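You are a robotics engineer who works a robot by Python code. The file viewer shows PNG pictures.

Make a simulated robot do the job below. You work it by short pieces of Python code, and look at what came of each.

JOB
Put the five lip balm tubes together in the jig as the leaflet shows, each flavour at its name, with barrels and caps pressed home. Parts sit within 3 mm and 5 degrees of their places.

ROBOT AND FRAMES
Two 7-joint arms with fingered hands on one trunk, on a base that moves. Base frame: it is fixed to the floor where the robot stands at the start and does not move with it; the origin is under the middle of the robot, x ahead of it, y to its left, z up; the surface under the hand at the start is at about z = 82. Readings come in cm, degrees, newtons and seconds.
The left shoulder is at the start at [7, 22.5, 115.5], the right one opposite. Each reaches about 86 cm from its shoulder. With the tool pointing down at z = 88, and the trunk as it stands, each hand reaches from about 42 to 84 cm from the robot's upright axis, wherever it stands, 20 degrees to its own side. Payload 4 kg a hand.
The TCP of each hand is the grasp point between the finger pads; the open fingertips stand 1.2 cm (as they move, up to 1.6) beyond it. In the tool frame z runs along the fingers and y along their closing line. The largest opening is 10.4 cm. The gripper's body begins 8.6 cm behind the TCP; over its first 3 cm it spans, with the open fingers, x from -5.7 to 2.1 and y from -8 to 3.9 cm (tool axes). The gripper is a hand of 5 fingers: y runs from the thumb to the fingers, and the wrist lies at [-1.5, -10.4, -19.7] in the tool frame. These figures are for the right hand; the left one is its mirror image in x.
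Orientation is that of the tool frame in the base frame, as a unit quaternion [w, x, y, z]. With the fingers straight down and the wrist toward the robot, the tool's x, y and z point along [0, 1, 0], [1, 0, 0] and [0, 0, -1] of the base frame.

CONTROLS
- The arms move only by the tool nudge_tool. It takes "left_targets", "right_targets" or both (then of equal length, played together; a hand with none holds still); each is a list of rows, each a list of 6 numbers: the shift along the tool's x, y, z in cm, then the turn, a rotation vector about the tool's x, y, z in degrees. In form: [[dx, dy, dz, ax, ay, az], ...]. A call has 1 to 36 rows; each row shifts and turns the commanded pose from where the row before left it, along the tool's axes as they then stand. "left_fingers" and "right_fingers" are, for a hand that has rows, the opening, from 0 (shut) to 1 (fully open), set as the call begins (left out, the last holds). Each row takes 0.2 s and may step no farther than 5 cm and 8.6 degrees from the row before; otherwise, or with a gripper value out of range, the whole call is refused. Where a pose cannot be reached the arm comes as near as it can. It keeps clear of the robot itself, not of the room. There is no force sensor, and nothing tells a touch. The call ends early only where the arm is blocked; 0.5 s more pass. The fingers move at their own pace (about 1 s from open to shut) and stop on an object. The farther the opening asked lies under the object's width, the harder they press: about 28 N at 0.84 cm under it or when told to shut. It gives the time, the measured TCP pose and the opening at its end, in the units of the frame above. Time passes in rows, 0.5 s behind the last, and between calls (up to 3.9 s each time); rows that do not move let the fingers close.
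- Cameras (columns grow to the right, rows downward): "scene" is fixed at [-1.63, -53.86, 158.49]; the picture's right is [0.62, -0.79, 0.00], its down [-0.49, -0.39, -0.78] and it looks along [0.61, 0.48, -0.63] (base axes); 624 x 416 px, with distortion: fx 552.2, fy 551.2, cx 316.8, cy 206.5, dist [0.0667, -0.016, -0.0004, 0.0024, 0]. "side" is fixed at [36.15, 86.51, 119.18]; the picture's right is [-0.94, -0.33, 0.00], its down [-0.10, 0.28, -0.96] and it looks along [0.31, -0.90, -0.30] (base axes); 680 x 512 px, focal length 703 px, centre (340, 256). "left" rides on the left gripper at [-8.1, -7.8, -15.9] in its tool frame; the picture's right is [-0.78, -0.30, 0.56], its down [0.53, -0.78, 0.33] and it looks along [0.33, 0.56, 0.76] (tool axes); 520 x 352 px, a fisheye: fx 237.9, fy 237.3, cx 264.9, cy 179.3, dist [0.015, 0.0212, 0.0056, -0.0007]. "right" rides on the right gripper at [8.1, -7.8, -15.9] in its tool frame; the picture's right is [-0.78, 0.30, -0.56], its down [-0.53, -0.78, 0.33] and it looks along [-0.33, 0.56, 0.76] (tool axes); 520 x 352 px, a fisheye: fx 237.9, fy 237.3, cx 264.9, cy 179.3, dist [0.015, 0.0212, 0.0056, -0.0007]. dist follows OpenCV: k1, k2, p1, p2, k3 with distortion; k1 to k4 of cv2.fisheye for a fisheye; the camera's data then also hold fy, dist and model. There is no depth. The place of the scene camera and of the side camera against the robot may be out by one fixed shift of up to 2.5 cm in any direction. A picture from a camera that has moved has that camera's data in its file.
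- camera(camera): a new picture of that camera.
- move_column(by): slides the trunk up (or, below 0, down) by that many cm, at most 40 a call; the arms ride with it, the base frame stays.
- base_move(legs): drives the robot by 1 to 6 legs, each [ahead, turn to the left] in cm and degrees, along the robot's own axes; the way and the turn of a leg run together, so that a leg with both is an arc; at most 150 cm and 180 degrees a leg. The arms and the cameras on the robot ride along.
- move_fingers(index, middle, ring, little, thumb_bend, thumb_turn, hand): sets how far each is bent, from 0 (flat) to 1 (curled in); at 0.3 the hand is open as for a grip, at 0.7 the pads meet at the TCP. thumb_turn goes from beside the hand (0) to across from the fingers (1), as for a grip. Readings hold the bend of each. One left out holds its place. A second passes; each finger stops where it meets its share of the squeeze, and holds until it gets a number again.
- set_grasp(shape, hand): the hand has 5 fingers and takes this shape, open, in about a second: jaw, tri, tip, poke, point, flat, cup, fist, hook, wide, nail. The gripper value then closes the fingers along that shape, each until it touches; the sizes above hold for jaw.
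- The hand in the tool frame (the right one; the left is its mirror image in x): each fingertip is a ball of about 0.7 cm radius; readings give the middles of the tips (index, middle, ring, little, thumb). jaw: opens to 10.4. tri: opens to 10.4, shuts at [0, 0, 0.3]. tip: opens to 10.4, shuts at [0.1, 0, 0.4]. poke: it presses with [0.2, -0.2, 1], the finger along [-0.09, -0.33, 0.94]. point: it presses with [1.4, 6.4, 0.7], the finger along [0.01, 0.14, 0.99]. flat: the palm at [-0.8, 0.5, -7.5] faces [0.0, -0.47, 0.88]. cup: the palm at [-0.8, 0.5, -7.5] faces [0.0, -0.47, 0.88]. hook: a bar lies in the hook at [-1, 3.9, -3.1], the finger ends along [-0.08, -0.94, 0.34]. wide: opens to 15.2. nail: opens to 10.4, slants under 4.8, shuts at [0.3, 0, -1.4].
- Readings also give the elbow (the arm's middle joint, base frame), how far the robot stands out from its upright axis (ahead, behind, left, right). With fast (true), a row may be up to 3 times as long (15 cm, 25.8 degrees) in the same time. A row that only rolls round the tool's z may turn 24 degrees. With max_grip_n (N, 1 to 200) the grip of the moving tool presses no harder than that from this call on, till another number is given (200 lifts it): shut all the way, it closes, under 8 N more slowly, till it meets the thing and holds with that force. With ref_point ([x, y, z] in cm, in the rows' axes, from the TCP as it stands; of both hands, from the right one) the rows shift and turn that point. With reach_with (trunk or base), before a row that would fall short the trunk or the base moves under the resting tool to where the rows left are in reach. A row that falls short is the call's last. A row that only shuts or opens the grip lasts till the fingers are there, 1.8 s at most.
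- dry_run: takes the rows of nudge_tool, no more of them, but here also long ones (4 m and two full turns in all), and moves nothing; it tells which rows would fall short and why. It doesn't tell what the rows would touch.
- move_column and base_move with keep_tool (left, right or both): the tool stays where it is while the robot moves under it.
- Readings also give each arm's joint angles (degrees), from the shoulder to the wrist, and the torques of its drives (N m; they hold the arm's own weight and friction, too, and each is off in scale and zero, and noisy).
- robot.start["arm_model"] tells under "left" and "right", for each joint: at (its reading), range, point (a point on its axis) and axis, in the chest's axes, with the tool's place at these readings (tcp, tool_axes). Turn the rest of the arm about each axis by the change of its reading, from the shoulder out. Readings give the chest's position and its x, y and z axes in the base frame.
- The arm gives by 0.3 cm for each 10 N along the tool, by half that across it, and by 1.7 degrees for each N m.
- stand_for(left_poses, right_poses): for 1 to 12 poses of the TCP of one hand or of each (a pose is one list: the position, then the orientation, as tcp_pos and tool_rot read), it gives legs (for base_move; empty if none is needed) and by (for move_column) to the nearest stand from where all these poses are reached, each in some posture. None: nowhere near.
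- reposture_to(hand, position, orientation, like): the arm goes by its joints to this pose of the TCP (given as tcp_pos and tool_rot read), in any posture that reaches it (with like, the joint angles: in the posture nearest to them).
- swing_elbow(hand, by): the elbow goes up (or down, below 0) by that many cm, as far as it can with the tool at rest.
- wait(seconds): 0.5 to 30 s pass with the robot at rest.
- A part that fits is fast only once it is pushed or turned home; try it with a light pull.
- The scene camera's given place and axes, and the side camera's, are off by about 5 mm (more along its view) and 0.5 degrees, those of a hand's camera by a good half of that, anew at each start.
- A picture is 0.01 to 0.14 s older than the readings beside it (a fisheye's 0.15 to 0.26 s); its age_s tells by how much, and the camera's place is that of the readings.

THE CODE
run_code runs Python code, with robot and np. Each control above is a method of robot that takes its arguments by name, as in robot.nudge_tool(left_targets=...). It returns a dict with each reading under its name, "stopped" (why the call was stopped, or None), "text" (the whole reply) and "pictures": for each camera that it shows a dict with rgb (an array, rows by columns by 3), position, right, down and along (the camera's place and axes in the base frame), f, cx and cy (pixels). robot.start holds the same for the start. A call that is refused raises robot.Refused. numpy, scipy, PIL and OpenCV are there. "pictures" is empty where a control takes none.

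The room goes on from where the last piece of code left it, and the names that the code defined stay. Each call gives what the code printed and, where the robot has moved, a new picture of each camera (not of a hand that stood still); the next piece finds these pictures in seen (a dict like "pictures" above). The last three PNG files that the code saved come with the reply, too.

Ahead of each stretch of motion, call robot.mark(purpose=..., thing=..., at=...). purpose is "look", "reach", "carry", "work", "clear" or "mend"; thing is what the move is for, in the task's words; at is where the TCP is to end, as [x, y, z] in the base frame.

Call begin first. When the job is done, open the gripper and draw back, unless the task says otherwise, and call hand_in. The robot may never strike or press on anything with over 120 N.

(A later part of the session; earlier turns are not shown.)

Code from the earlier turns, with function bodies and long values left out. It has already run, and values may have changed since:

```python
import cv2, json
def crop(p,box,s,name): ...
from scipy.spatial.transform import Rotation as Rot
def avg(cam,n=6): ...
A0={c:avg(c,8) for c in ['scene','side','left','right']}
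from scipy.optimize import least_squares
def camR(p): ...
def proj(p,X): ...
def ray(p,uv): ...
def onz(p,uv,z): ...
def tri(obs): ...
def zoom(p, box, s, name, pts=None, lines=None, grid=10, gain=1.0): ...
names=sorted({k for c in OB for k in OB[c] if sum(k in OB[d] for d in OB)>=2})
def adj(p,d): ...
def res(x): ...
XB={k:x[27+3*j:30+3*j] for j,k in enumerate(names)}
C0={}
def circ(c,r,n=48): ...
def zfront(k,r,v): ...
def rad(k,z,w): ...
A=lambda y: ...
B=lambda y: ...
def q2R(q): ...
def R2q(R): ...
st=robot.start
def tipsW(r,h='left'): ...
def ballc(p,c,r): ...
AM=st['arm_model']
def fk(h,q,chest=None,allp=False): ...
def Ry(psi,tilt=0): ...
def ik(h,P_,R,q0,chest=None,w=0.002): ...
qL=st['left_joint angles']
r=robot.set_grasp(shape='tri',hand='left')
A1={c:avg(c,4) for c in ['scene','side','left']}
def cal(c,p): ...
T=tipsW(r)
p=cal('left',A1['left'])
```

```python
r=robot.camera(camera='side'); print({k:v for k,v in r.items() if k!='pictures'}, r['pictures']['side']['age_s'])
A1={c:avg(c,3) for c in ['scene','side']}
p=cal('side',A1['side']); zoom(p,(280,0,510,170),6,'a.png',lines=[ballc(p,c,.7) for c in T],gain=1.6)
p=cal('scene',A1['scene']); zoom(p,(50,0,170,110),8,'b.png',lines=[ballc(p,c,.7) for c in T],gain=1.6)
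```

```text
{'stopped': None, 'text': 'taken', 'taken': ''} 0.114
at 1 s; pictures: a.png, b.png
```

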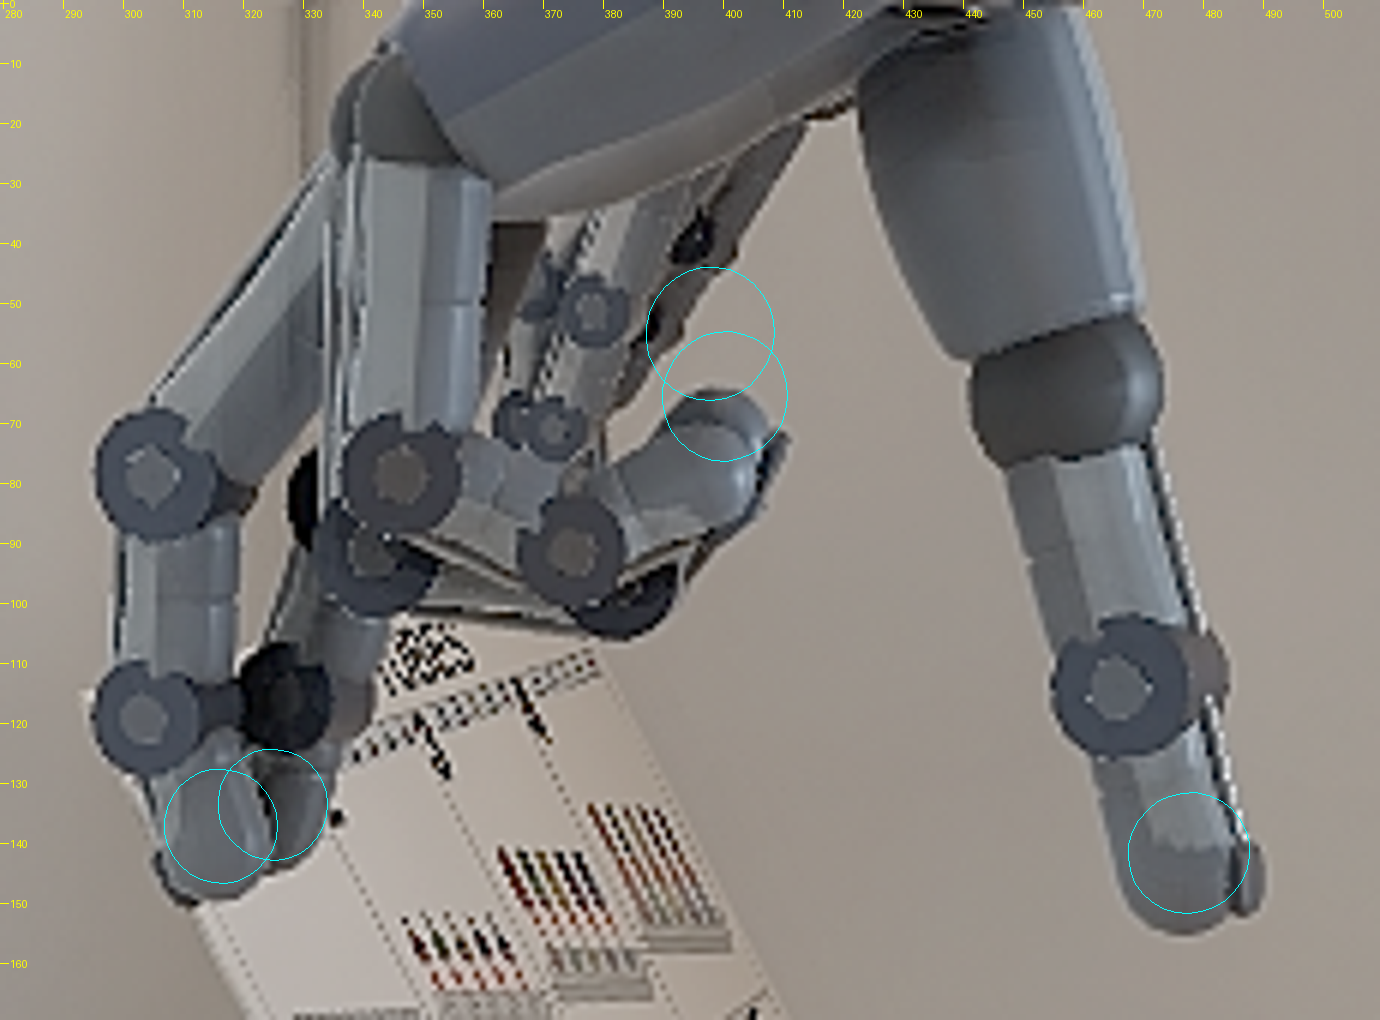

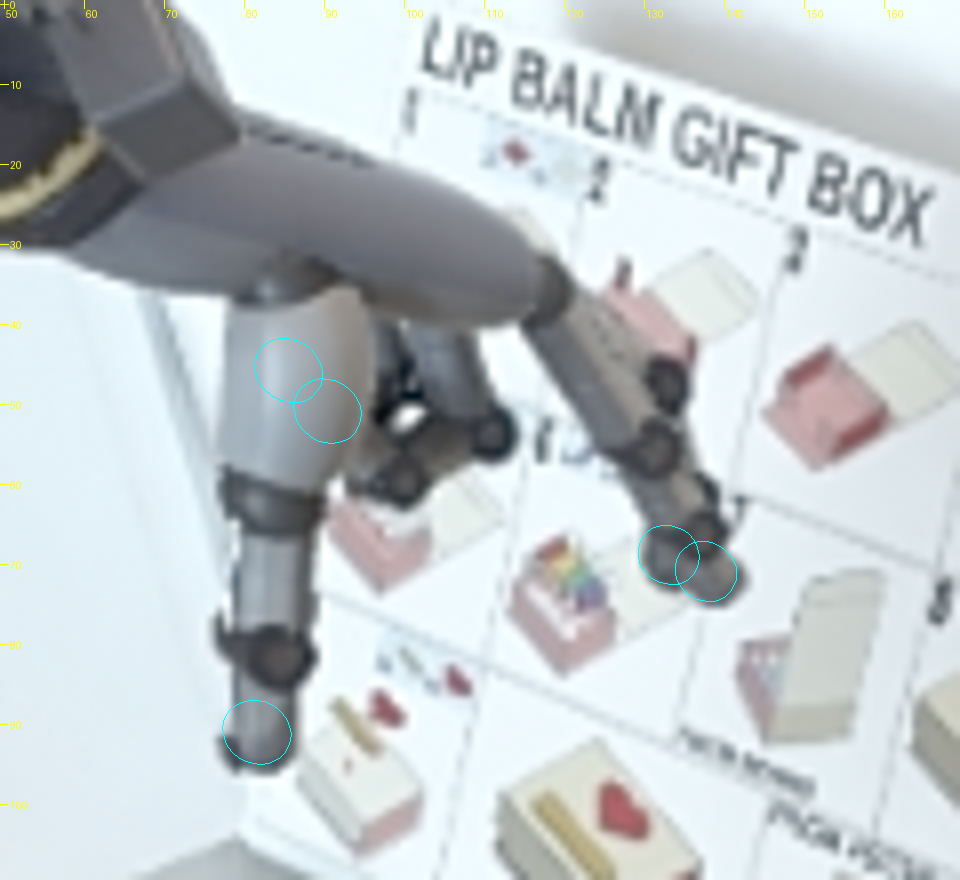

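```python
p=cal('side',A1['side']); r0=robot.start
Pt=np.array(r0['left_tcp_pos']);Rt=q2R(r0['left_tool_rot'])
def toolpt(p,uv,x,Pt,Rt):
    o=(p['position']-Pt)@Rt; d=ray(p,uv)[0]@Rt; return o+d*(x-o[0])/d[0]
zz=lambda a:(a[0]/6+280-.5,a[1]/6-.5)
for n,a,xx in [('midPIP',(152,473),1.8),('midDIP',(145,718),1.7),('idxPIP',(352,507),-.2),('idxDIP',(285,700),-.1),('thIP',(1118,688),.8),('thMCP',(1062,390),0),('litMCP',(400,110),4.3),('litPIP',(400,475),4.6),('litDIP',(572,553),4.4),('ringPIP',(372,555),3.4),('ringDIP',(620,580),3.2)]:
    print(n,np.round(toolpt(p,zz(a),xx,Pt,Rt),1))
def handcaps(w):
    h=w/2+.7
    mid=[(1.1,3.6,-8,1.0),(1.1,.62*h+3.2,-3.3,.95),(1.0,h+1.4,-.5,.9),(.85,h,.7,.8)]
    idx=[(-1.2,3.3,-8,1.0),(-1.0,.55*h+2.5,-3.0,.95),(-.85,h+.9,-.6,.9),(-.75,h,.7,.8)]
    th=[(-.3,-3.5,-9,1.8),(0,-.45*h-2.2,-4.6,1.3),(0,-.8*h-.9,-1.4,1.0),(0,-h,.6,.8)]
    ring=[(2.8,3.4,-8,1.),(2.7,3.3,-3.4,.9),(2.6,.5,-2.9,.85),(2.5,-.8,-5,.8)]
    lit=[(4.5,2.6,-8,1.),(4.1,2.6,-4,.85),(3.8,.3,-3.6,.8),(3.5,-.9,-5.7,.8)]
    pts=[]
    for f in [mid,idx,th,ring,lit]:
        f=np.array(f)
        for a,b in zip(f[:-1],f[1:]):
            for t in np.linspace(0,1,6): pts.append(a+(b-a)*t)
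    return np.array(pts)
RAD=dict(bas=1.3,bar=1.3,bal=.9,cap=1.3)
OBS={}
for k in names:
    g=k[:-1];X=XB[k]
    if g=='bas': OBS[k]=[(X[0],X[1],1.3,84.2),(X[0],X[1],.25,X[2])]
    elif g in RAD: OBS[k]=[(X[0],X[1],RAD[g],X[2])]
    elif g in 'pq': OBS[k]=[(X[0],X[1],.9,X[2])]
    elif g=='w': OBS[k]=[(X[0],X[1],.85,X[2])]
OBS['p3']=[(68.66,28.45,.9,83.1)]
OBS['rim']=[(*(XB[a][:2]+(XB[b][:2]-XB[a][:2])*t),.4,83.0) for a,b in [('t1','t2'),('t2','t3'),('t3','t4'),('t4','t1')] for t in np.linspace(0,1,80)]
OBS['block']=[(x,y,.3,86.8) for x in np.arange(55.7,70,.5) for y in np.arange(-7.2,-1.7,.5)]
def clearance(P_,R,w,skip=(),obs=None):
    H=handcaps(w);W=H[:,:3]@R.T+P_;best=(99,None)
    for k,L in (obs or OBS).items():
        if k in skip: continue
        L=np.array(L);dr=np.hypot(W[:,None,0]-L[None,:,0],W[:,None,1]-L[None,:,1])-L[None,:,2];dz=W[:,None,2]-L[None,:,3]
        d=(np.where(dz>0,np.hypot(np.maximum(dr,0),dz),dr)-H[:,3:4]).min()
        if d<best[0]:best=(d,k)
    return best
GZ=dict(bas=84.3,bar=87.,bal=88.6,cap=85.0);GW=dict(bas=3.8,bar=3.8,bal=3.0,cap=3.8)
ps=list(range(-105,76,15));print('    ',' '.join('%9d'%a for a in ps))
gone=[]
for g in ['bas','bar','bal','cap']:
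    for c in 'BPYGR':
        k=g+c
        print(k,' '.join('%4.1f %-4s'%clearance(np.r_[XB[k][:2],GZ[g]],Ry(a),GW[g],gone+[k]) for a in ps)); gone.append(k)
```

```text
midPIP [ 1.8  6.4 -4. ]
midDIP [ 1.7  6.5 -1. ]
idxPIP [-0.2  4.5 -3.5]
idxDIP [-0.1  5.4 -1.1]
thIP [ 0.8 -5.1 -1.8]
thMCP [ 0.  -4.1 -5. ]
litMCP [ 4.3  2.4 -8. ]
litPIP [ 4.6  2.3 -4.2]
litDIP [ 4.4  0.4 -3.4]
ringPIP [ 3.4  3.  -3.2]
ringDIP [ 3.2  0.2 -3. ]
          -105       -90       -75       -60       -45       -30       -15         0        15        30        45        60        75
basB -0.7 balG -1.0 balG -1.7 balG -1.2 balG -0.8 balG -1.8 balG -0.6 balG -1.1 balG -0.4 balG -0.3 balP  0.1 balP  0.5 balP  0.9 balP
basP  0.8 balP  1.3 p2    0.7 p2    0.3 p2    0.2 balR -0.0 balR  0.3 balR  0.8 p1    0.4 p1    0.0 balP  0.2 balP  0.0 balR -0.4 balR
basY  1.3 p5    1.7 p5    1.2 barY  0.8 barY  0.2 p4   -0.3 barY -0.2 barY  0.0 p4   -0.5 barY -0.4 barY  0.3 barY  0.5 barY  1.2 barY
basG -0.1 p4   -0.0 p5   -0.1 p5    0.1 p5   -0.1 p5    0.1 p5    0.6 p5    0.2 p4   -0.3 p4   -0.3 p4   -0.3 p4   -0.3 p4   -0.3 p4  
basR  0.3 q4   -0.4 q4   -0.7 q4   -0.7 q4   -0.7 q4   -0.7 q4   -0.7 q4   -0.3 q4    0.3 q4    0.3 q3   -0.1 q3   -0.1 q3    0.1 q3  
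barB  2.0 capG  1.9 capG  2.2 capG  2.2 barR  2.0 barR  1.3 barR  0.6 barR  0.6 barR  1.2 barR  1.3 barR  1.8 barR  2.7 barR  2.9 capG
barP  0.5 balR  0.4 balR  0.4 balR  0.4 balR -0.2 balR -0.9 balR -1.7 balR -0.9 balR -1.7 balR -0.9 balR -0.2 balR  0.5 balR  1.2 balR
barY  1.7 barG  1.0 barG  0.7 barG  0.7 barG  1.1 barG  1.7 barG  2.4 barG  2.2 barG  1.8 barG  1.8 barG  1.6 barG  1.4 barG  0.4 barG
barG  1.5 capR  1.6 capR  1.9 capR  2.4 capR  3.1 capR  3.7 capR  3.8 capR  3.1 capR  2.4 capR  1.8 capR  1.4 capR  1.2 capR  1.3 capR
barR  3.2 q2    3.0 q2    2.6 q2    2.3 q2    2.1 q2    2.0 q2    2.0 q2    2.0 q2    2.0 q2    2.0 q2    2.1 q2    2.3 q2    2.7 q2  
balB  0.5 balY  0.8 balY  1.0 balY  1.2 balY  1.8 balY  2.6 balY  3.2 balG  2.9 balG  2.9 balG  2.5 balG  1.6 balG  0.8 balG  0.5 balG
balP  0.5 balG  0.8 balG  1.0 balG  1.2 balG  1.8 balG  2.5 balG  3.2 balR  2.9 balR  2.8 balR  2.5 balR  1.5 balR  0.8 balR  0.5 balR
balY  3.9 w3    3.8 w3    4.2 w3    4.4 rim   4.5 rim   4.6 rim   4.8 rim   5.1 rim   5.3 rim   5.0 rim   4.8 rim   4.6 rim   4.6 rim 
balG  4.5 capB  4.0 capB  3.5 capB  3.1 capB  2.8 capB  2.6 capB  2.7 capB  2.7 capB  2.6 capB  2.7 capB  3.0 capB  3.3 capB  3.8 capB
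balR  4.5 rim   4.5 rim   4.5 rim   4.6 rim   4.7 rim   5.0 rim   5.2 rim   5.0 rim   4.8 rim   4.6 rim   4.4 rim   4.4 rim   4.4 rim 
capB  1.5 p3    1.8 p4    1.7 p4    1.2 p3    0.7 p3    0.4 p3    0.4 p3    0.4 p3    0.4 p3    0.4 p3    0.4 p3    0.5 p3    0.9 p3  
capP  0.1 capG  0.4 capG  0.5 capY -0.1 capY -0.0 capY  0.4 capY  0.5 capY  0.6 rim   0.6 rim   0.2 capG -0.7 capG -0.8 capG -0.4 capG
capY  2.1 rim   2.2 rim   2.4 rim   2.5 rim   2.0 q5    1.7 q5    1.9 q5    2.1 q5    2.3 q5    2.5 q4    2.9 q4    3.0 q4    2.8 rim 
capG  1.9 rim   2.5 rim   2.7 rim   2.1 rim   1.7 rim   1.3 rim   1.1 rim   1.1 rim   1.1 rim   1.3 rim   1.6 rim   2.1 rim   2.6 rim 
capR  3.5 rim   3.4 rim   2.8 rim   2.2 rim   1.8 rim   1.6 rim   1.5 rim   1.6 rim   1.6 rim   1.7 rim   1.9 rim   2.3 rim   2.8 rim
at 1 s; pictures: none, as the robot has not moved
```

```python
from scipy.spatial.transform import Slerp
for k in ['basB','basP','basY','basG','basR']:
    gone=['bas'+c for c in 'BPYGR'[:'BPYGR'.index(k[-1])+1]]
    print(k,' '.join('%d:%.1f'%(a,clearance(np.r_[XB[k][:2],84.3],Ry(a),3.5,gone)[0]) for a in range(-110,115,5)))
CMD={'left':[np.array([48.3,37.4,113.08]),Ry(0)],'right':[np.array([56.16,-1.57,114.6]),Ry(0)]}
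def rows_from(h,poses):
    P_,R=CMD[h];rows=[]
    for Pn,Rn in poses:
        d=R.T@(np.array(Pn)-P_);a=np.degrees(Rot.from_matrix(R.T@Rn).as_rotvec())
        rows.append([float(v) for v in np.r_[d,a]]);P_,R=np.array(Pn,float),Rn
    return rows
def flow(h,wps,R1=None,vmax=4.0,wmax=8.0,rnd=3.0,rot=(0,1),n=None,acc=1.6,start=None):
    """smooth path through waypoints (corners rounded); the turn runs over the share rot of the way"""
    P0,R0=start or CMD[h];R1=R0 if R1 is None else R1
    W=[P0]+[np.array(w,float) for w in wps];pts=[W[0]]
    for i in range(1,len(W)-1):
        a,b,c=W[i-1],W[i],W[i+1];la,lc=np.linalg.norm(b-a),np.linalg.norm(c-b)
        ra=min(rnd,la*(.5 if i>1 else .9));rc=min(rnd,lc*(.5 if i<len(W)-2 else .9))
        A_=b+(a-b)/la*ra;C_=b+(c-b)/lc*rc
        pts+=[(1-t)**2*A_+2*t*(1-t)*b+t*t*C_ for t in np.linspace(0,1,12)]
    pts.append(W[-1]);pts=np.array(pts);S=np.r_[0,np.cumsum(np.linalg.norm(np.diff(pts,axis=0),axis=1))];L=max(S[-1],1e-6)
    rv=Rot.from_matrix(R0.T@R1).as_rotvec();ang=np.degrees(np.linalg.norm(rv))
    s=np.linspace(0,L,400);ds=s[1]
    fr=np.clip((s/L-rot[0])/(rot[1]-rot[0]),0,1)
    v=np.minimum(vmax,wmax/np.maximum(np.gradient(fr,ds)*ang,1e-6))
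    v=np.minimum(v,np.minimum(np.sqrt(2*acc*s+.25),np.sqrt(2*acc*(L-s)+.1)))
    t=np.r_[0,np.cumsum(ds/v[1:])];N=n or max(1,int(np.ceil(t[-1])))
    out=[]
    for tt in np.linspace(0,t[-1],N+1)[1:]:
        ss=np.interp(tt,t,s);out.append((np.array([np.interp(ss,S,pts[:,j]) for j in range(3)]),R0@Rot.from_rotvec(rv*np.interp(ss,s,fr)).as_matrix()))
    out[-1]=(W[-1],R1);return out
LOG=[]
def go(poses,fingers=None,hold=0,right=None,show=True,**kw):
    global last
    poses=list(poses)+[poses[-1] if len(poses) else tuple(CMD['left'])]*hold
    a=dict(left_targets=rows_from('left',poses),**kw)
    if fingers is not None:a['left_fingers']=float(fingers)
    if right is not None:
        right=list(right)+[right[-1]]*(len(poses)-len(right));a['right_targets']=rows_from('right',right)
    r=robot.nudge_tool(**a);last=r
    CMD['left']=[np.array(poses[-1][0],float),poses[-1][1]]
    if right is not None:CMD['right']=[np.array(right[-1][0],float),right[-1][1]]
    LOG.append((CMD['left'][0].copy(),CMD['left'][1].copy(),{k:v for k,v in r.items() if k!='pictures'}))
    if show:rep(r)
    if r['stopped']:raise RuntimeError('STOPPED '+str(r['stopped'])+r['text'])
    return r
def rep(r):
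    e=np.array(r['left_tcp_pos'])-CMD['left'][0];a=np.degrees(Rot.from_matrix(q2R(r['left_tool_rot'])@CMD['left'][1].T).as_rotvec())
    print('t',r['time'],'cmd',np.round(CMD['left'][0],2),'err',np.round(e,2),np.round(a,1),'w',r['left_grip_width'],'stop',r['stopped'])
    print('   tips',[r['left_fingertips'][i] for i in (0,1,4)],'q',r['left_joint angles'],'tq',r['left_joint torques'],'chest',r['chest position'][2])
def dry(poses,right=None):
    a=dict(left_targets=rows_from('left',poses))
    if right is not None:a['right_targets']=rows_from('right',right)
    print(robot.dry_run(**a)['text'])
pl=flow('left',[[55.6,29.6,92.5]],Ry(80));pr=flow('right',[[44,-42,110]],Ry(0),n=len(pl),vmax=4.8)
print(len(pl),np.abs(rows_from('right',pr)).max(0));dry(pl+[(np.array([55.6,29.6,84.3]),Ry(80))],pr+[pr[-1]])
```

```text
basB -110:-0.6 -105:-0.7 -100:-0.8 -95:-0.9 -90:-1.0 -85:-1.3 -80:-1.5 -75:-1.7 -70:-1.4 -65:-1.0 -60:-1.2 -55:-1.3 -50:-1.1 -45:-0.8 -40:-1.1 -35:-1.4 -30:-1.8 -25:-1.4 -20:-1.0 -15:-0.6 -10:-0.8 -5:-1.0 0:-1.0 5:-0.9 10:-0.6 15:-0.3 20:-0.0 25:-0.1 30:-0.2 35:-0.2 40:-0.1 45:0.1 50:0.5 55:0.7 60:0.6 65:0.6 70:0.8 75:0.9 80:1.2 85:1.4 90:1.5 95:1.4 100:1.2 105:1.0 110:0.9
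basP -110:0.5 -105:0.8 -100:1.1 -95:1.5 -90:1.3 -85:1.1 -80:0.9 -75:0.7 -70:0.6 -65:0.5 -60:0.4 -55:0.4 -50:0.4 -45:0.3 -40:0.1 -35:0.0 -30:0.0 -25:0.1 -20:0.2 -15:0.3 -10:0.5 -5:0.7 0:0.8 5:0.7 10:0.5 15:0.5 20:0.3 25:0.2 30:0.1 35:0.1 40:0.1 45:0.2 50:0.2 55:0.1 60:0.0 65:-0.1 70:-0.2 75:-0.4 80:-0.6 85:-0.9 90:-1.1 95:-1.0 100:-0.7 105:-0.5 110:-0.6
basY -110:1.4 -105:1.5 -100:1.5 -95:1.6 -90:1.7 -85:1.6 -80:1.4 -75:1.2 -70:1.0 -65:0.9 -60:0.8 -55:0.6 -50:0.4 -45:0.3 -40:0.1 -35:-0.1 -30:-0.3 -25:-0.4 -20:-0.4 -15:-0.2 -10:-0.1 -5:-0.0 0:0.1 5:0.1 10:-0.2 15:-0.4 20:-0.5 25:-0.5 30:-0.3 35:-0.1 40:0.3 45:0.4 50:0.4 55:0.4 60:0.5 65:0.7 70:0.9 75:1.2 80:1.5 85:1.5 90:1.2 95:1.0 100:0.8 105:0.6 110:0.4
basG -110:-0.2 -105:-0.1 -100:0.0 -95:0.1 -90:0.0 -85:-0.0 -80:-0.0 -75:0.0 -70:0.0 -65:0.1 -60:0.2 -55:0.1 -50:0.0 -45:-0.0 -40:0.0 -35:0.1 -30:0.2 -25:0.3 -20:0.5 -15:0.6 -10:0.5 -5:0.3 0:0.1 5:-0.1 10:-0.2 15:-0.3 20:-0.3 25:-0.3 30:-0.3 35:-0.3 40:-0.3 45:-0.3 50:-0.3 55:-0.3 60:-0.3 65:-0.3 70:-0.3 75:-0.3 80:-0.3 85:-0.3 90:-0.2 95:-0.1 100:0.1 105:0.2 110:0.2
basR -110:0.4 -105:0.2 -100:-0.0 -95:-0.3 -90:-0.5 -85:-0.7 -80:-0.7 -75:-0.7 -70:-0.7 -65:-0.7 -60:-0.7 -55:-0.7 -50:-0.7 -45:-0.7 -40:-0.7 -35:-0.7 -30:-0.7 -25:-0.7 -20:-0.7 -15:-0.7 -10:-0.7 -5:-0.6 0:-0.4 5:-0.2 10:0.0 15:0.3 20:0.5 25:0.5 30:0.3 35:0.2 40:0.0 45:-0.0 50:-0.1 55:-0.0 60:0.0 65:0.2 70:0.3 75:0.2 80:0.1 85:0.1 90:0.2 95:0.1 100:-0.1 105:-0.3 110:-0.5
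12 [4.36757092 1.31362014 0.49692867 0.         0.         0.        ]
every row is in reach
left fingertips at the last pose, as now bent (base frame): [[57.3, 35.2, 84.0], [55.7, 35.6, 83.9], [52.9, 29.2, 89.3], [51.8, 29.3, 89.9], [54.5, 23.8, 84.1]]
right fingertips at the last pose, as now bent (base frame): [[49.8, -41.4, 109.7], [49.9, -43.1, 109.6], [49.9, -44.8, 110.0], [49.7, -46.3, 111.9], [38.1, -42.0, 109.8]]
at 1 s; pictures: scene, side
```

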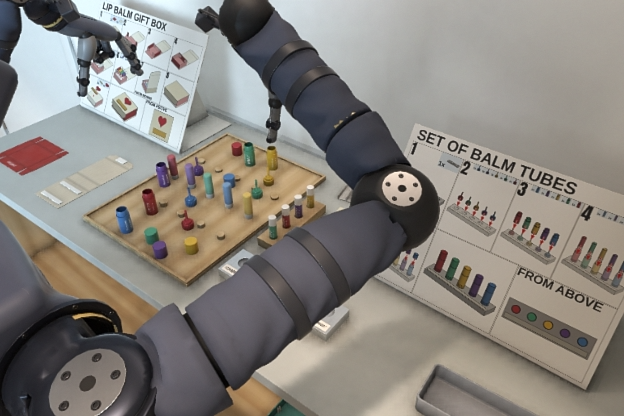

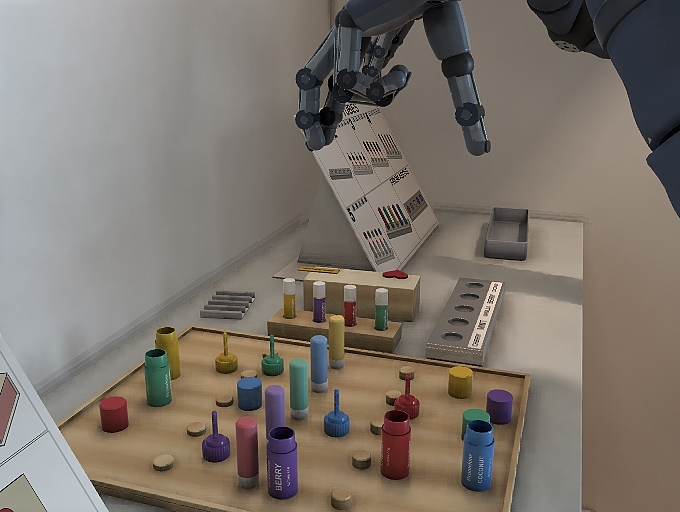

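```python
robot.mark(purpose='reach',thing='coconut twist base',at=[55.6,29.6,84.3])
pl=flow('left',[[55.6,29.6,92.0]],Ry(85),rot=(0,.95));pr=flow('right',[[44,-42,110]],Ry(0),n=len(pl),vmax=4.8)
print(len(pl),np.abs(rows_from('left',pl)).max(0),np.abs(rows_from('right',pr)).max(0))
r=go(pl,fingers=.35,hold=2,right=pr); print(r['text'])
```

```text
13 [0.88869432 0.55206426 1.75394301 0.         0.         7.44457982] [4.03160393 1.21257244 0.45870339 0.         0.         0.        ]
t 4.0 cmd [55.6 29.6 92. ] err [-0.2   0.11  0.02] [ 0.1  0.1 -0.2] w 3.64 stop None
   tips [[-0.92, 2.55, 0.4], [0.88, 2.55, 0.38], [0.01, -2.54, 0.31]] q [86.1, 41.6, -91.3, 94.8, 60.7, -113.5, 133.4] tq [15.04, 0.51, 5.34, -0.12, -0.52, -0.59, 0.06] chest 115.57
time: 4.0
left_tcp_pos: [55.4, 29.71, 92.02]
left_tool_rot: [-0.001, 0.045, 0.999, 0.001]
left_grip_width: 3.64
left_shape: tri
left_bend: [0.56, 0.56, 0.95, 0.96, 0.55, 1.0]
left_fingertips: [[-0.92, 2.55, 0.4], [0.88, 2.55, 0.38], [2.54, -0.73, -5.49], [3.64, -0.77, -6.28], [0.01, -2.54, 0.31]]
left_joint angles: [86.1, 41.6, -91.3, 94.8, 60.7, -113.5, 133.4]
left_joint torques: [15.04, 0.51, 5.34, -0.12, -0.52, -0.59, 0.06]
left_elbow: [32.77, 42.98, 114.03]
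right_tcp_pos: [43.9, -41.98, 110.0]
right_tool_rot: [0.0, 0.707, 0.707, 0.0]
right_grip_width: 10.36
right_shape: jaw
right_bend: [0.3, 0.3, 0.3, 0.3, 0.3, 0.97]
right_fingertips: [[0.63, 5.88, 0.25], [-1.13, 5.93, 0.39], [-2.82, 5.91, -0.01], [-4.29, 5.68, -1.86], [-0.05, -5.96, 0.28]]
right_joint angles: [87.1, 90.9, -59.3, 117.2, -93.7, 81.5, -153.3]
right_joint torques: [10.78, -0.59, 5.85, 2.25, -0.22, -0.36, 0.21]
right_elbow: [8.26, -55.34, 116.49]
left joints allow a turn about the tool's z of: [280.0, -50.0]
right joints allow a turn about the tool's z of: [50.0, -10.0]
trunk travel left (down, up): [-65.0, 29.0]
robot x, y, heading: [-0.19, 0.09, 0.1]
stands out: [58.6, 27.0, 49.7, 62.0]
chest position: [0.03, -0.02, 115.57]
chest axes: [[1.0, 0.0, 0.0002], [0.0, 1.0, -0.0002], [-0.0002, 0.0002, 1.0]]
at 4 s; pictures: scene, right, left, side
```

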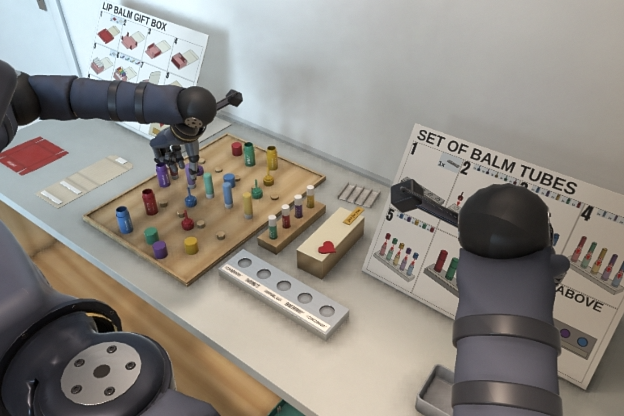

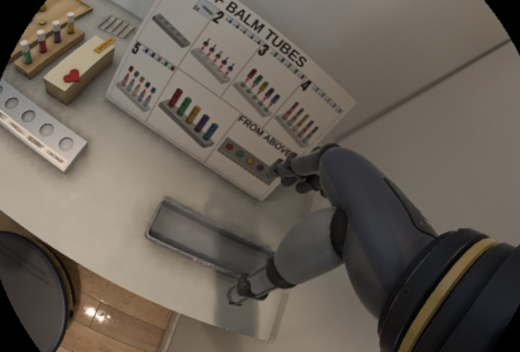

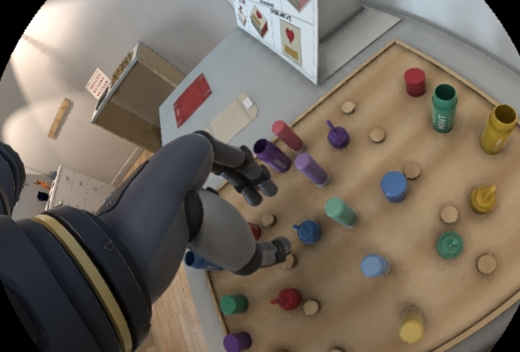

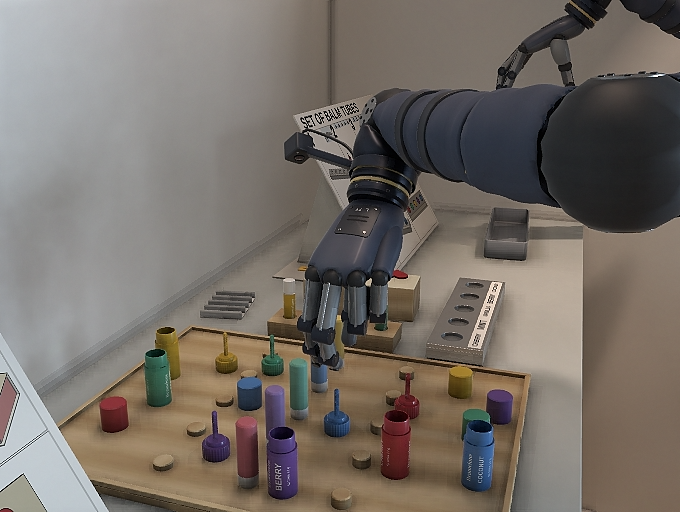

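```python
A2={c:avg(c,n) for c,n in [('left',8),('right',6),('side',3),('scene',3)]}; r2=r
from scipy.ndimage import map_coordinates
from scipy.spatial import ConvexHull
PROF=dict(bas=[[(0,1.29),(1.32,1.29)],[(1.32,.93),(1.45,.93),(1.62,.76)],[(1.62,.23),(4.55,.23)]],
 bar=[[(0,1.29),(4.4,1.29)],[(4.4,1.09),(5.6,1.08)]],bal=[[(1.1,.9),(5.98,.9),(6.1,.78)]],cap=[[(0,1.29),(2.6,1.29)]],
 cup=[[(0,.8),(.12,.9),(1.1,.9)]],p=[[(0,.87),(.5,.87)]],q=[[(0,.87),(.88,.87)]])
def tiltR(t): return Rot.from_rotvec(np.radians([t[0],t[1],0])).as_matrix()
TH=np.linspace(0,2*np.pi,72,endpoint=False)
def hulls(p,kind,pos,Rm):
    out=[]
    for seg in PROF[kind]:
        L=np.concatenate([np.c_[r_*np.cos(TH),r_*np.sin(TH),np.full(len(TH),z)] for z,r_ in seg]);uv=proj(p,L@Rm.T+pos)
        h=ConvexHull(uv).vertices;out.append((L[h],uv[h]))
    return out
def inside(poly,uv,m=0):
    P_=poly.astype(np.float32).reshape(-1,1,2);return np.array([cv2.pointPolygonTest(P_,(float(a),float(b)),True)>-m for a,b in uv],bool)
def outline(p,kind,pos,Rm=np.eye(3),occ=(),step=1.0):
    H=hulls(p,kind,pos,Rm);LL=[]
    for i,(L,uv) in enumerate(H):
        L=np.r_[L,L[:1]];uv=np.r_[uv,uv[:1]];S=np.r_[0,np.cumsum(np.linalg.norm(np.diff(uv,axis=0),axis=1))];s=np.arange(0,S[-1],step)
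        Lp=np.stack([np.interp(s,S,L[:,j]) for j in range(3)],1);u=proj(p,Lp@Rm.T+pos)
        t=np.roll(u,-1,0)-np.roll(u,1,0);n=np.c_[t[:,1],-t[:,0]];n/=np.linalg.norm(n,axis=1)[:,None]+1e-9
        n*=np.sign(((u-u.mean(0))*n).sum(1))[:,None];ok=np.ones(len(u),bool)
        for j,(_,o) in enumerate(H):
            if j!=i: ok&=~inside(o,u,.8)
        for o in occ: ok&=~inside(o,u,1.5)
        LL.append((Lp[ok],u[ok],n[ok]))
    return [np.concatenate([l[j] for l in LL]) for j in range(3)]
HUE=dict(R=355,G=155,Y=45,P=270,B=212)
def hueok(c,col,smin=.22):
    hsv=cv2.cvtColor((np.clip(c,0,255)/255).astype(np.float32)[None],cv2.COLOR_RGB2HSV)[0]
    return (np.abs((hsv[:,0]-HUE[col]+180)%360-180)<(14 if col=='Y' else 28))&(hsv[:,1]>(.45 if col=='Y' else .33 if col=='R' else smin))
def edges(p,u,n,col=None,w=2.0,cmin=18):
    im=p['f32'];s=np.linspace(-w,w,17);X=u[:,None]+n[:,None]*s[None,:,None]
    c=np.stack([map_coordinates(im[...,j],[X[...,1],X[...,0]],order=1,mode='nearest') for j in range(3)],-1)
    ci=c[:,:2].mean(1);co=c[:,-2:].mean(1);d=co-ci
    # weigh colour more than brightness
    g=(ci+co);g/=np.linalg.norm(g,axis=1)[:,None]+1e-6;dw=d-.6*g*(d*g).sum(1)[:,None]
    con=np.sqrt(np.maximum((d*dw).sum(1),1e-9));al=((c-ci[:,None])*dw[:,None]).sum(2)/con[:,None]**2
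    off=np.full(len(u),np.nan)
    for i in range(len(u)):
        k=np.where((al[i,:-1]<.5)&(al[i,1:]>=.5))[0]
        if len(k)==1:k=k[0];off[i]=s[k]+(s[1]-s[0])*(.5-al[i,k])/(al[i,k+1]-al[i,k])
    ok=np.isfinite(off)&(con>cmin)&(u[:,0]>3)&(u[:,1]>3)&(u[:,0]<im.shape[1]-4)&(u[:,1]<im.shape[0]-4)&(co.sum(1)>25)
    if col: ok&=hueok(ci,col)
    return off,ok
FLOOR=82.6
POS={k:np.r_[XB[k][:2],FLOOR] for k in names if k[:-1] in RAD}
def occl(p,k,POS):
    d=np.linalg.norm(POS[k][:2]-p['position'][:2]);o=[]
    for j in POS:
        if j!=k and np.linalg.norm(POS[j][:2]-p['position'][:2])<d and np.linalg.norm(POS[j]-POS[k])<25:
            o+=[h[1] for h in hulls(p,j[:3],POS[j],np.eye(3))]
    return o
def toolcam(p,r,h='left'):
    R=q2R(r[h+'_tool_rot']);return (p['position']-np.array(r[h+'_tcp_pos']))@R, camR(p)@R
print(toolcam(A0['left'],st),toolcam(A2['left'],r2))
p=dict(A2['left']);p['R']=camR(p)
zoom(p,(225,60,520,345),4.5,'a.png',pts=None,lines=[np.r_[h[1],h[1][:1]] for k in POS for h in hulls(p,k[:3],POS[k],np.eye(3))]+[ballc(p,c,.7) for c in tipsW(r2)[[0,1,4]]])
```

```text
(array([ -7.89,  -7.82, -15.99]), array([[-0.77610418, -0.29532553,  0.55717604],
       [ 0.5339321 , -0.77786357,  0.3314284 ],
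       [ 0.33552767,  0.55471713,  0.76138695]])) (array([ -8.1743896 ,  -7.80349394, -15.9020199 ]), array([[-0.77546813, -0.29756001,  0.55687272],
       [ 0.53692168, -0.77484952,  0.33365151],
       [ 0.33221121,  0.55773315,  0.76063753]]))
at 4 s; pictures: a.png
```

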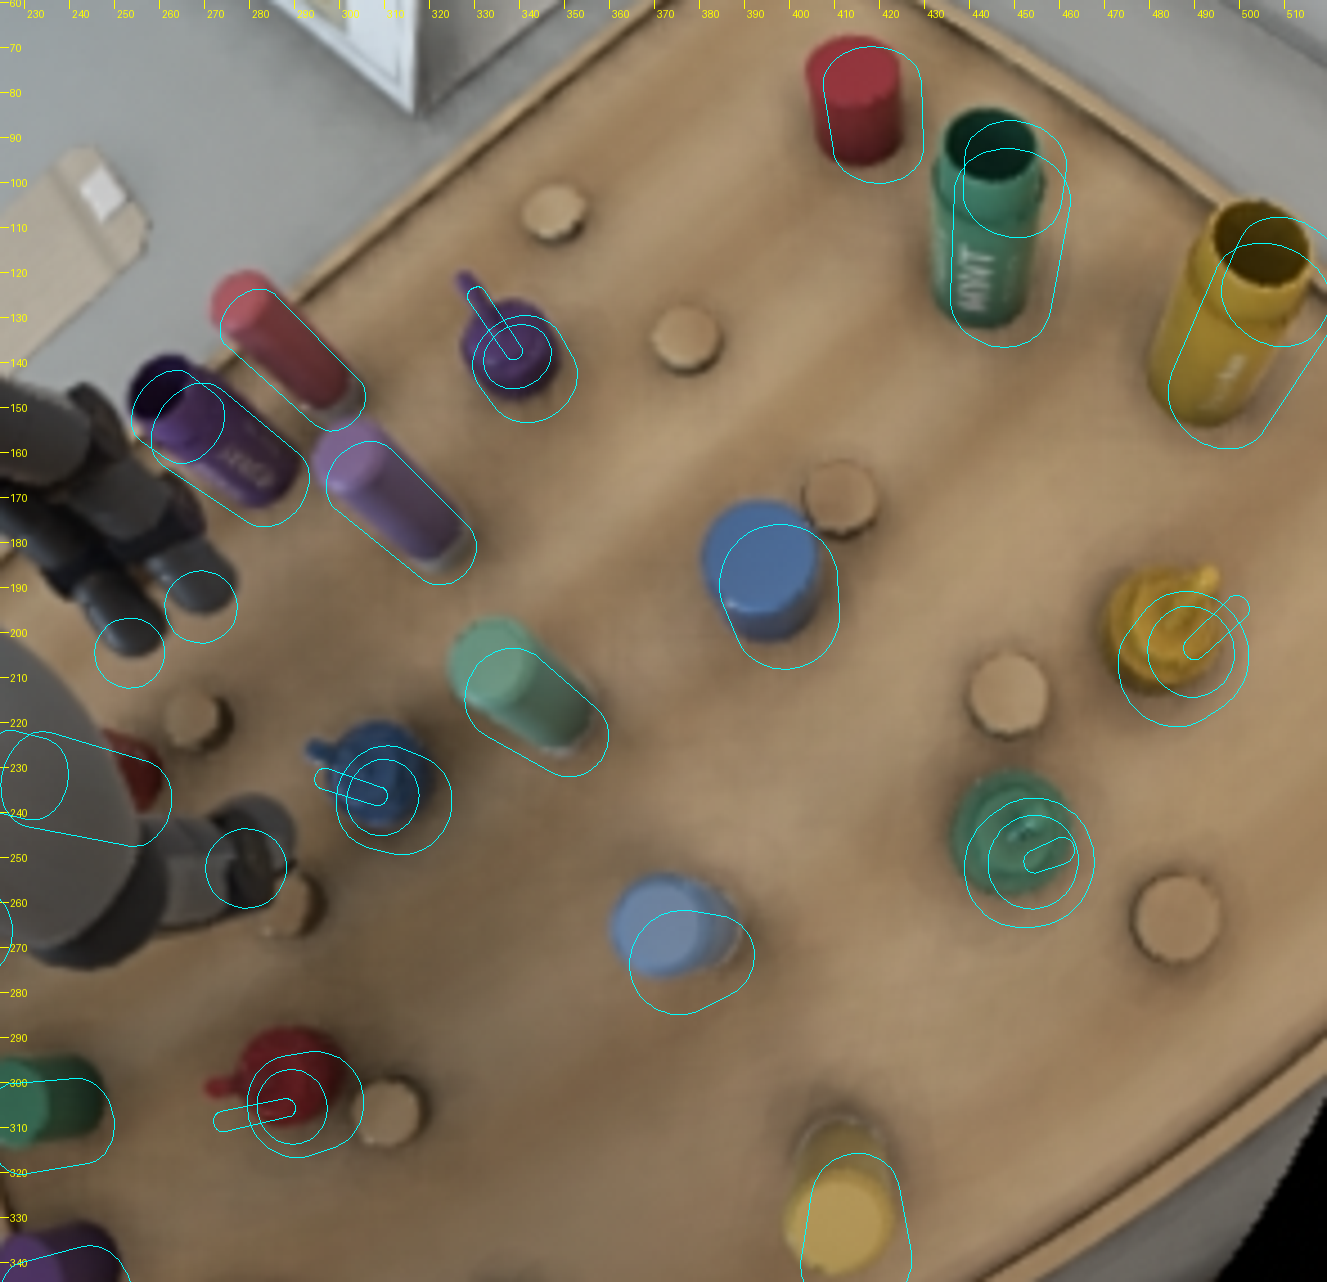

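```python
m=dict(capR=(853,71),barG=(991,144),barY=(1260,243),basP=(465,280),balR=(246,305),balP=(350,458),balG=(492,659),balB=(661,926),balY=(838,1219),capB=(759,555),basB=(315,749),basR=(214,1087),basY=(1208,577),p1=(552,211),p2=(686,338),p4=(1009,694),p5=(1177,917),q2=(190,718),q4=(384,1112))
uv=np.array([(v[0]/4.5+225-.5,v[1]/4.5+60-.5) for v in m.values()]);XX=np.array([XB[k] for k in m])
s=least_squares(lambda d:(proj(adj(A2['left'],d),XX)-uv).ravel(),np.zeros(6));print(np.round(s.x,2),s.fun.std())
V={'L0':C0['left'],'R0':C0['right'],'side':C0['side'],'scene':cal('scene',A2['scene']),'L2':adj(A2['left'],s.x)}
def adj2(p,d):
    q=dict(p); q['position']=p['position']+d[:3]; q['R']=p['R']@Rot.from_rotvec(np.radians(d[3:6])).as_matrix().T; return q
V['scene']['f32']=A0['scene']['f32'];V['scene']['rgb']=A0['scene']['rgb']
keys=list(POS);vk=list(V);DIL={v:0. for v in V}
kinds=['bas','bar','bal','cap']
for it in range(4):
    data=[]
    for v in vk:
        p=V[v]
        for k in keys:
            c=proj(p,POS[k])[0]
            if not(0<c[0]<p['rgb'].shape[1] and 0<c[1]<p['rgb'].shape[0]):continue
            L,u,n=outline(p,k[:3],POS[k],occ=occl(p,k,POS))
            if len(u)<3:continue
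            off,ok=edges(p,u,n,k[-1])
            ok&=np.hypot(L[:,0],L[:,1])>.5
            if ok.sum()>3:data.append((vk.index(v),keys.index(k),L[ok],(u+n*off[:,None])[ok],n[ok]))
    Ht=dict(bas=1.32,bar=5.6,bal=6.1,cap=2.6)
    def res(x):
        D=x[:30].reshape(5,6);dl=x[30:35];dp=x[35:75].reshape(20,2);ds=x[75:].reshape(4,3);out=[]
        Q=[adj2(V[v],D[i]) for i,v in enumerate(vk)]
        for vi,ki,L,u,n in data:
            k=keys[ki];a=ds[kinds.index(k[:3])];rr=np.hypot(L[:,0],L[:,1])[:,None]
            W=np.c_[L[:,:2]*(1+a[0]/rr),L[:,2]+a[1]*L[:,2]/Ht[k[:3]]+(a[2] if k[:3]=='bal' else 0)]+POS[k]+np.r_[dp[ki],0]
            out.append((((proj(Q[vi],W)-u)*n).sum(1)+dl[vi])/.3)
        PP={k:POS[k][:2]+dp[i] for i,k in enumerate(keys)}
        out.append([(np.linalg.norm(PP['balR']-PP['balY'])-24)/.004]);out.append(dp.mean(0)/.001);out.append(dp.ravel()/1.);out.append(ds.ravel()/.1);out.append(D.ravel()/1.)
        return np.concatenate(out)
    s=least_squares(res,np.zeros(87),loss='soft_l1',max_nfev=12);x=s.x
    for i,v in enumerate(vk):V[v]=adj2(V[v],x[6*i:6*i+6])
    for i,k in enumerate(keys):POS[k]=POS[k]+np.r_[x[35+2*i:37+2*i],0]
    print(it,len(s.fun),np.median(np.abs(s.fun))*.3,'dil',np.round(x[30:35],2),'shape',np.round(x[75:].reshape(4,3),3).tolist(),np.abs(x[:30]).max())
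for k in keys:print(k,np.round(POS[k],2))
for v,a in zip(vk,[A0['left'],A0['right'],A0['side'],A0['scene'],A2['left']]):
    print(v,np.round(V[v]['position']-a['position'],2),np.round(np.degrees(Rot.from_matrix(V[v]['R'].T@camR(a)).as_rotvec()),2))
def ov(p,POS):return [np.r_[h[1],h[1][:1]] for k in POS for h in hulls(p,k[:3],POS[k],np.eye(3))]
zoom(V['L2'],(225,60,520,345),4.5,'a.png',lines=ov(V['L2'],POS))
zoom(V['side'],(195,310,520,505),4.5,'b.png',lines=ov(V['side'],POS))
```

```text
[-0.11 -0.82  0.12  0.15 -0.16  0.05] 0.4584468071114214
0 5552 0.125634937009964 dil [-0.06 -0.07  0.   -0.08 -0.05] shape [[-0.026, 0.071, -0.0], [-0.016, -0.017, 0.0], [0.003, -0.025, 0.116], [-0.011, 0.02, 0.0]] 0.35448734654223335
1 5574 0.12384412580601853 dil [-0.07 -0.08 -0.02 -0.08 -0.08] shape [[-0.024, 0.064, -0.0], [-0.012, -0.021, 0.0], [0.006, -0.054, 0.133], [-0.009, 0.017, 0.0]] 0.16225653644219584
2 5572 0.12323900709199512 dil [-0.07 -0.08 -0.02 -0.08 -0.07] shape [[-0.024, 0.063, 0.0], [-0.012, -0.022, 0.0], [0.006, -0.056, 0.135], [-0.009, 0.016, 0.0]] 0.0669811524380899
3 5559 0.12308374480877451 dil [-0.08 -0.09 -0.03 -0.09 -0.08] shape [[-0.023, 0.064, 0.0], [-0.011, -0.021, -0.0], [0.007, -0.055, 0.134], [-0.008, 0.017, 0.0]] 0.027305309189066578
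balB [60.27 22.25 82.6 ]
balG [60.17 28.26 82.6 ]
balP [60.07 34.27 82.6 ]
balR [59.98 40.26 82.6 ]
balY [60.38 16.27 82.6 ]
barB [41.23 33.42 82.6 ]
barG [75.44 30.41 82.6 ]
barP [56.79 40.12 82.6 ]
barR [48.4 34.2 82.6]
barY [77.7  24.96 82.6 ]
basB [55.62 29.59 82.6 ]
basG [66.94 19.97 82.6 ]
basP [64.78 37.33 82.6 ]
basR [49.86 24.03 82.6 ]
basY [72.27 21.25 82.6 ]
capB [65.96 27.87 82.6 ]
capG [42.43 26.46 82.6 ]
capP [40.77 21.71 82.6 ]
capR [76.8  36.21 82.6 ]
capY [45.44 17.77 82.6 ]
L0 [-0.26  0.26  0.05] [-0.5   0.26 -0.29]
R0 [0.21 0.22 0.28] [-0.2   0.1   0.08]
side [-0.96  0.9   1.12] [0.36 0.42 0.06]
scene [-1.6   0.53  1.15] [ 0.12 -0.07  0.42]
L2 [-0.14 -0.71  0.21] [-0.19 -0.28  0.06]
at 4 s; pictures: a.png, b.png
```

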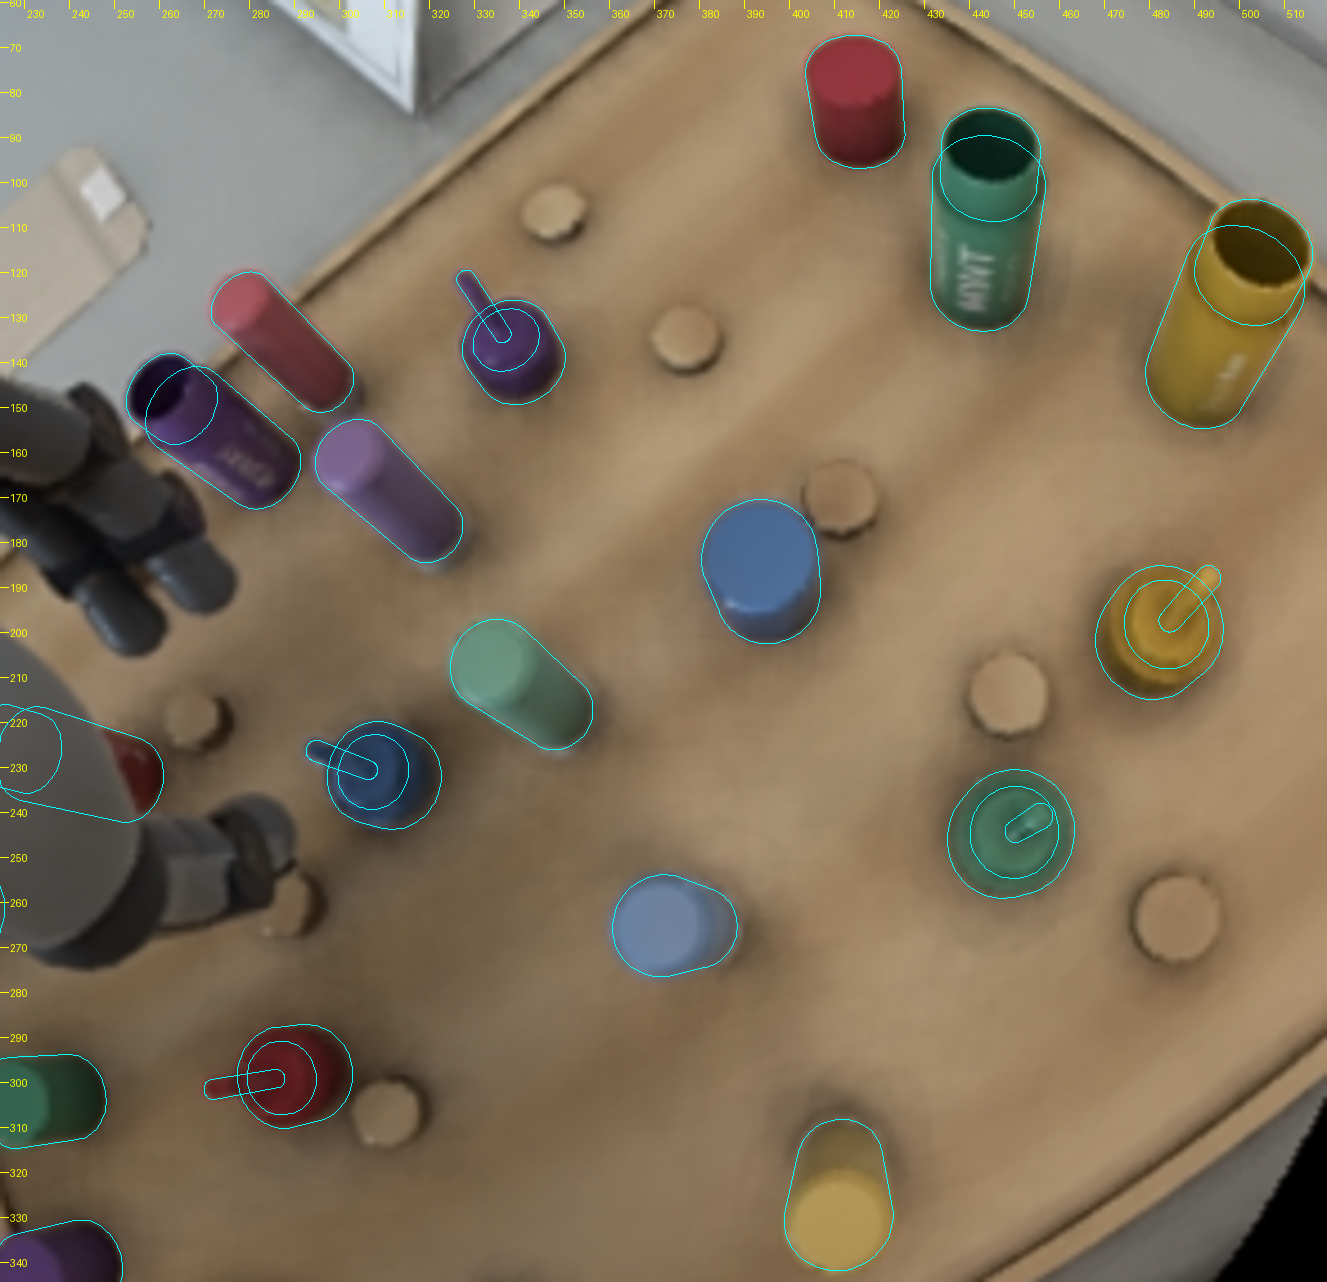

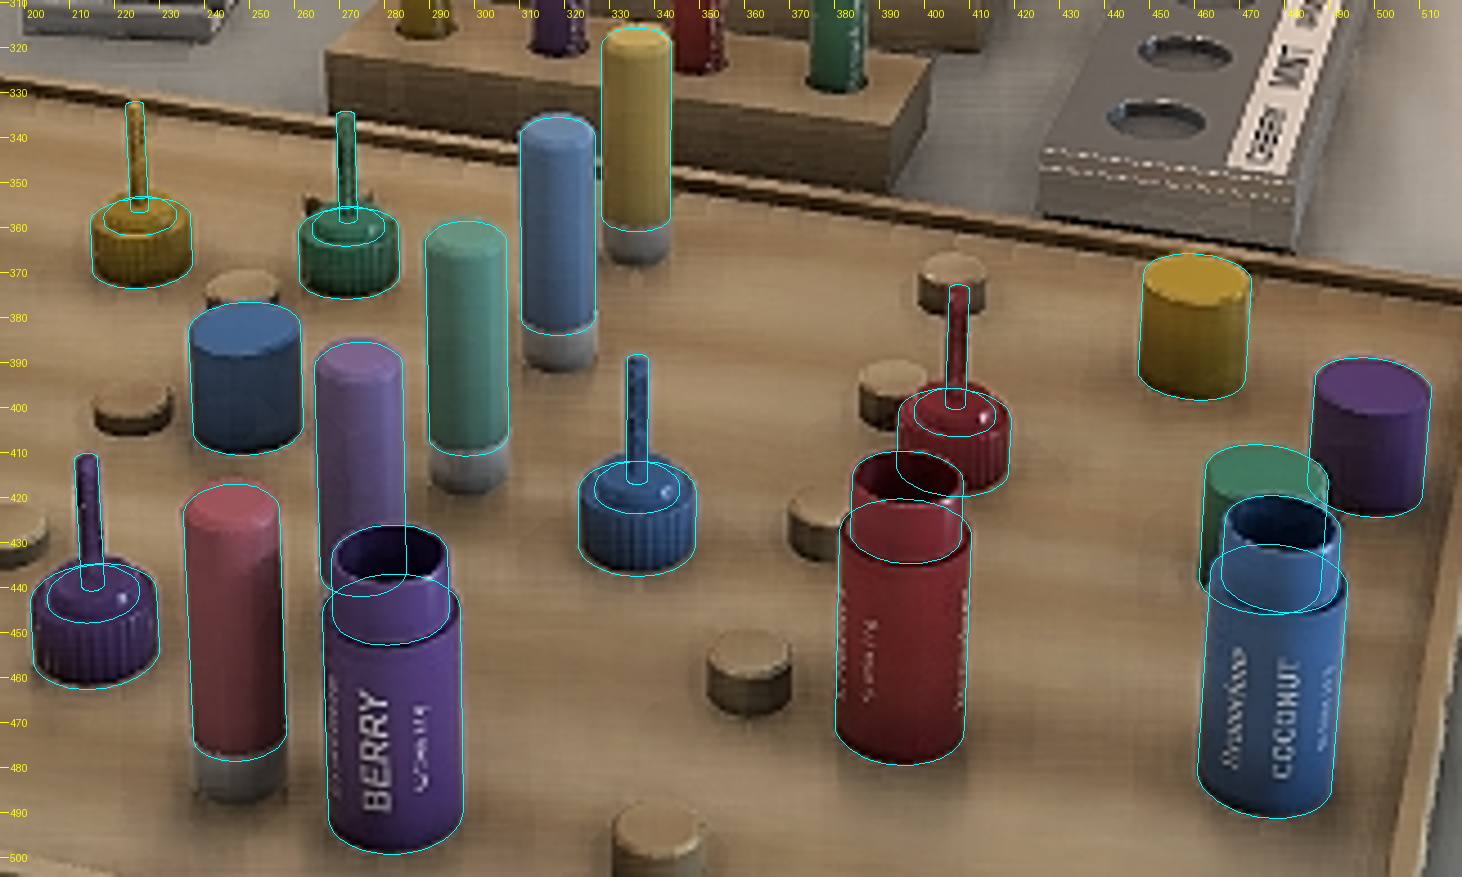

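```python
PROF['bas']=[[(0,1.27),(1.4,1.27)],[(1.4,.92),(1.55,.92),(1.75,.74)],[(1.75,.23),(4.58,.23)]]
PROF['bar']=[[(0,1.29),(4.4,1.29)],[(4.4,1.08),(5.58,1.07)]]
PROF['bal']=[[(1.2,.91),(6.05,.91),(6.18,.79)]];PROF['cup']=[[(0,.8),(.12,.91),(1.2,.91)]]
PROF['cap']=[[(0,1.29),(2.61,1.29)]]
def cal(c,p):
    q=dict(p); q['position']=V[c]['position']; q['R']=V[c]['R']; return q
T=tipsW(r2)[[0,1,4]]
p=V['L2'];zoom(p,(235,170,305,270),12,'a.png',lines=[ballc(p,c,.7) for c in T],gain=1.8,grid=5)
p=cal('side',A2['side']);zoom(p,(290,290,380,385),12,'b.png',lines=[ballc(p,c,.7) for c in T],gain=1.8,grid=5)
p=cal('scene',A2['scene']);zoom(p,(145,125,215,190),16,'c.png',lines=[ballc(p,c,.7) for c in T],gain=1.5,grid=5)
```

```text
at 4 s; pictures: a.png, b.png, c.png
```

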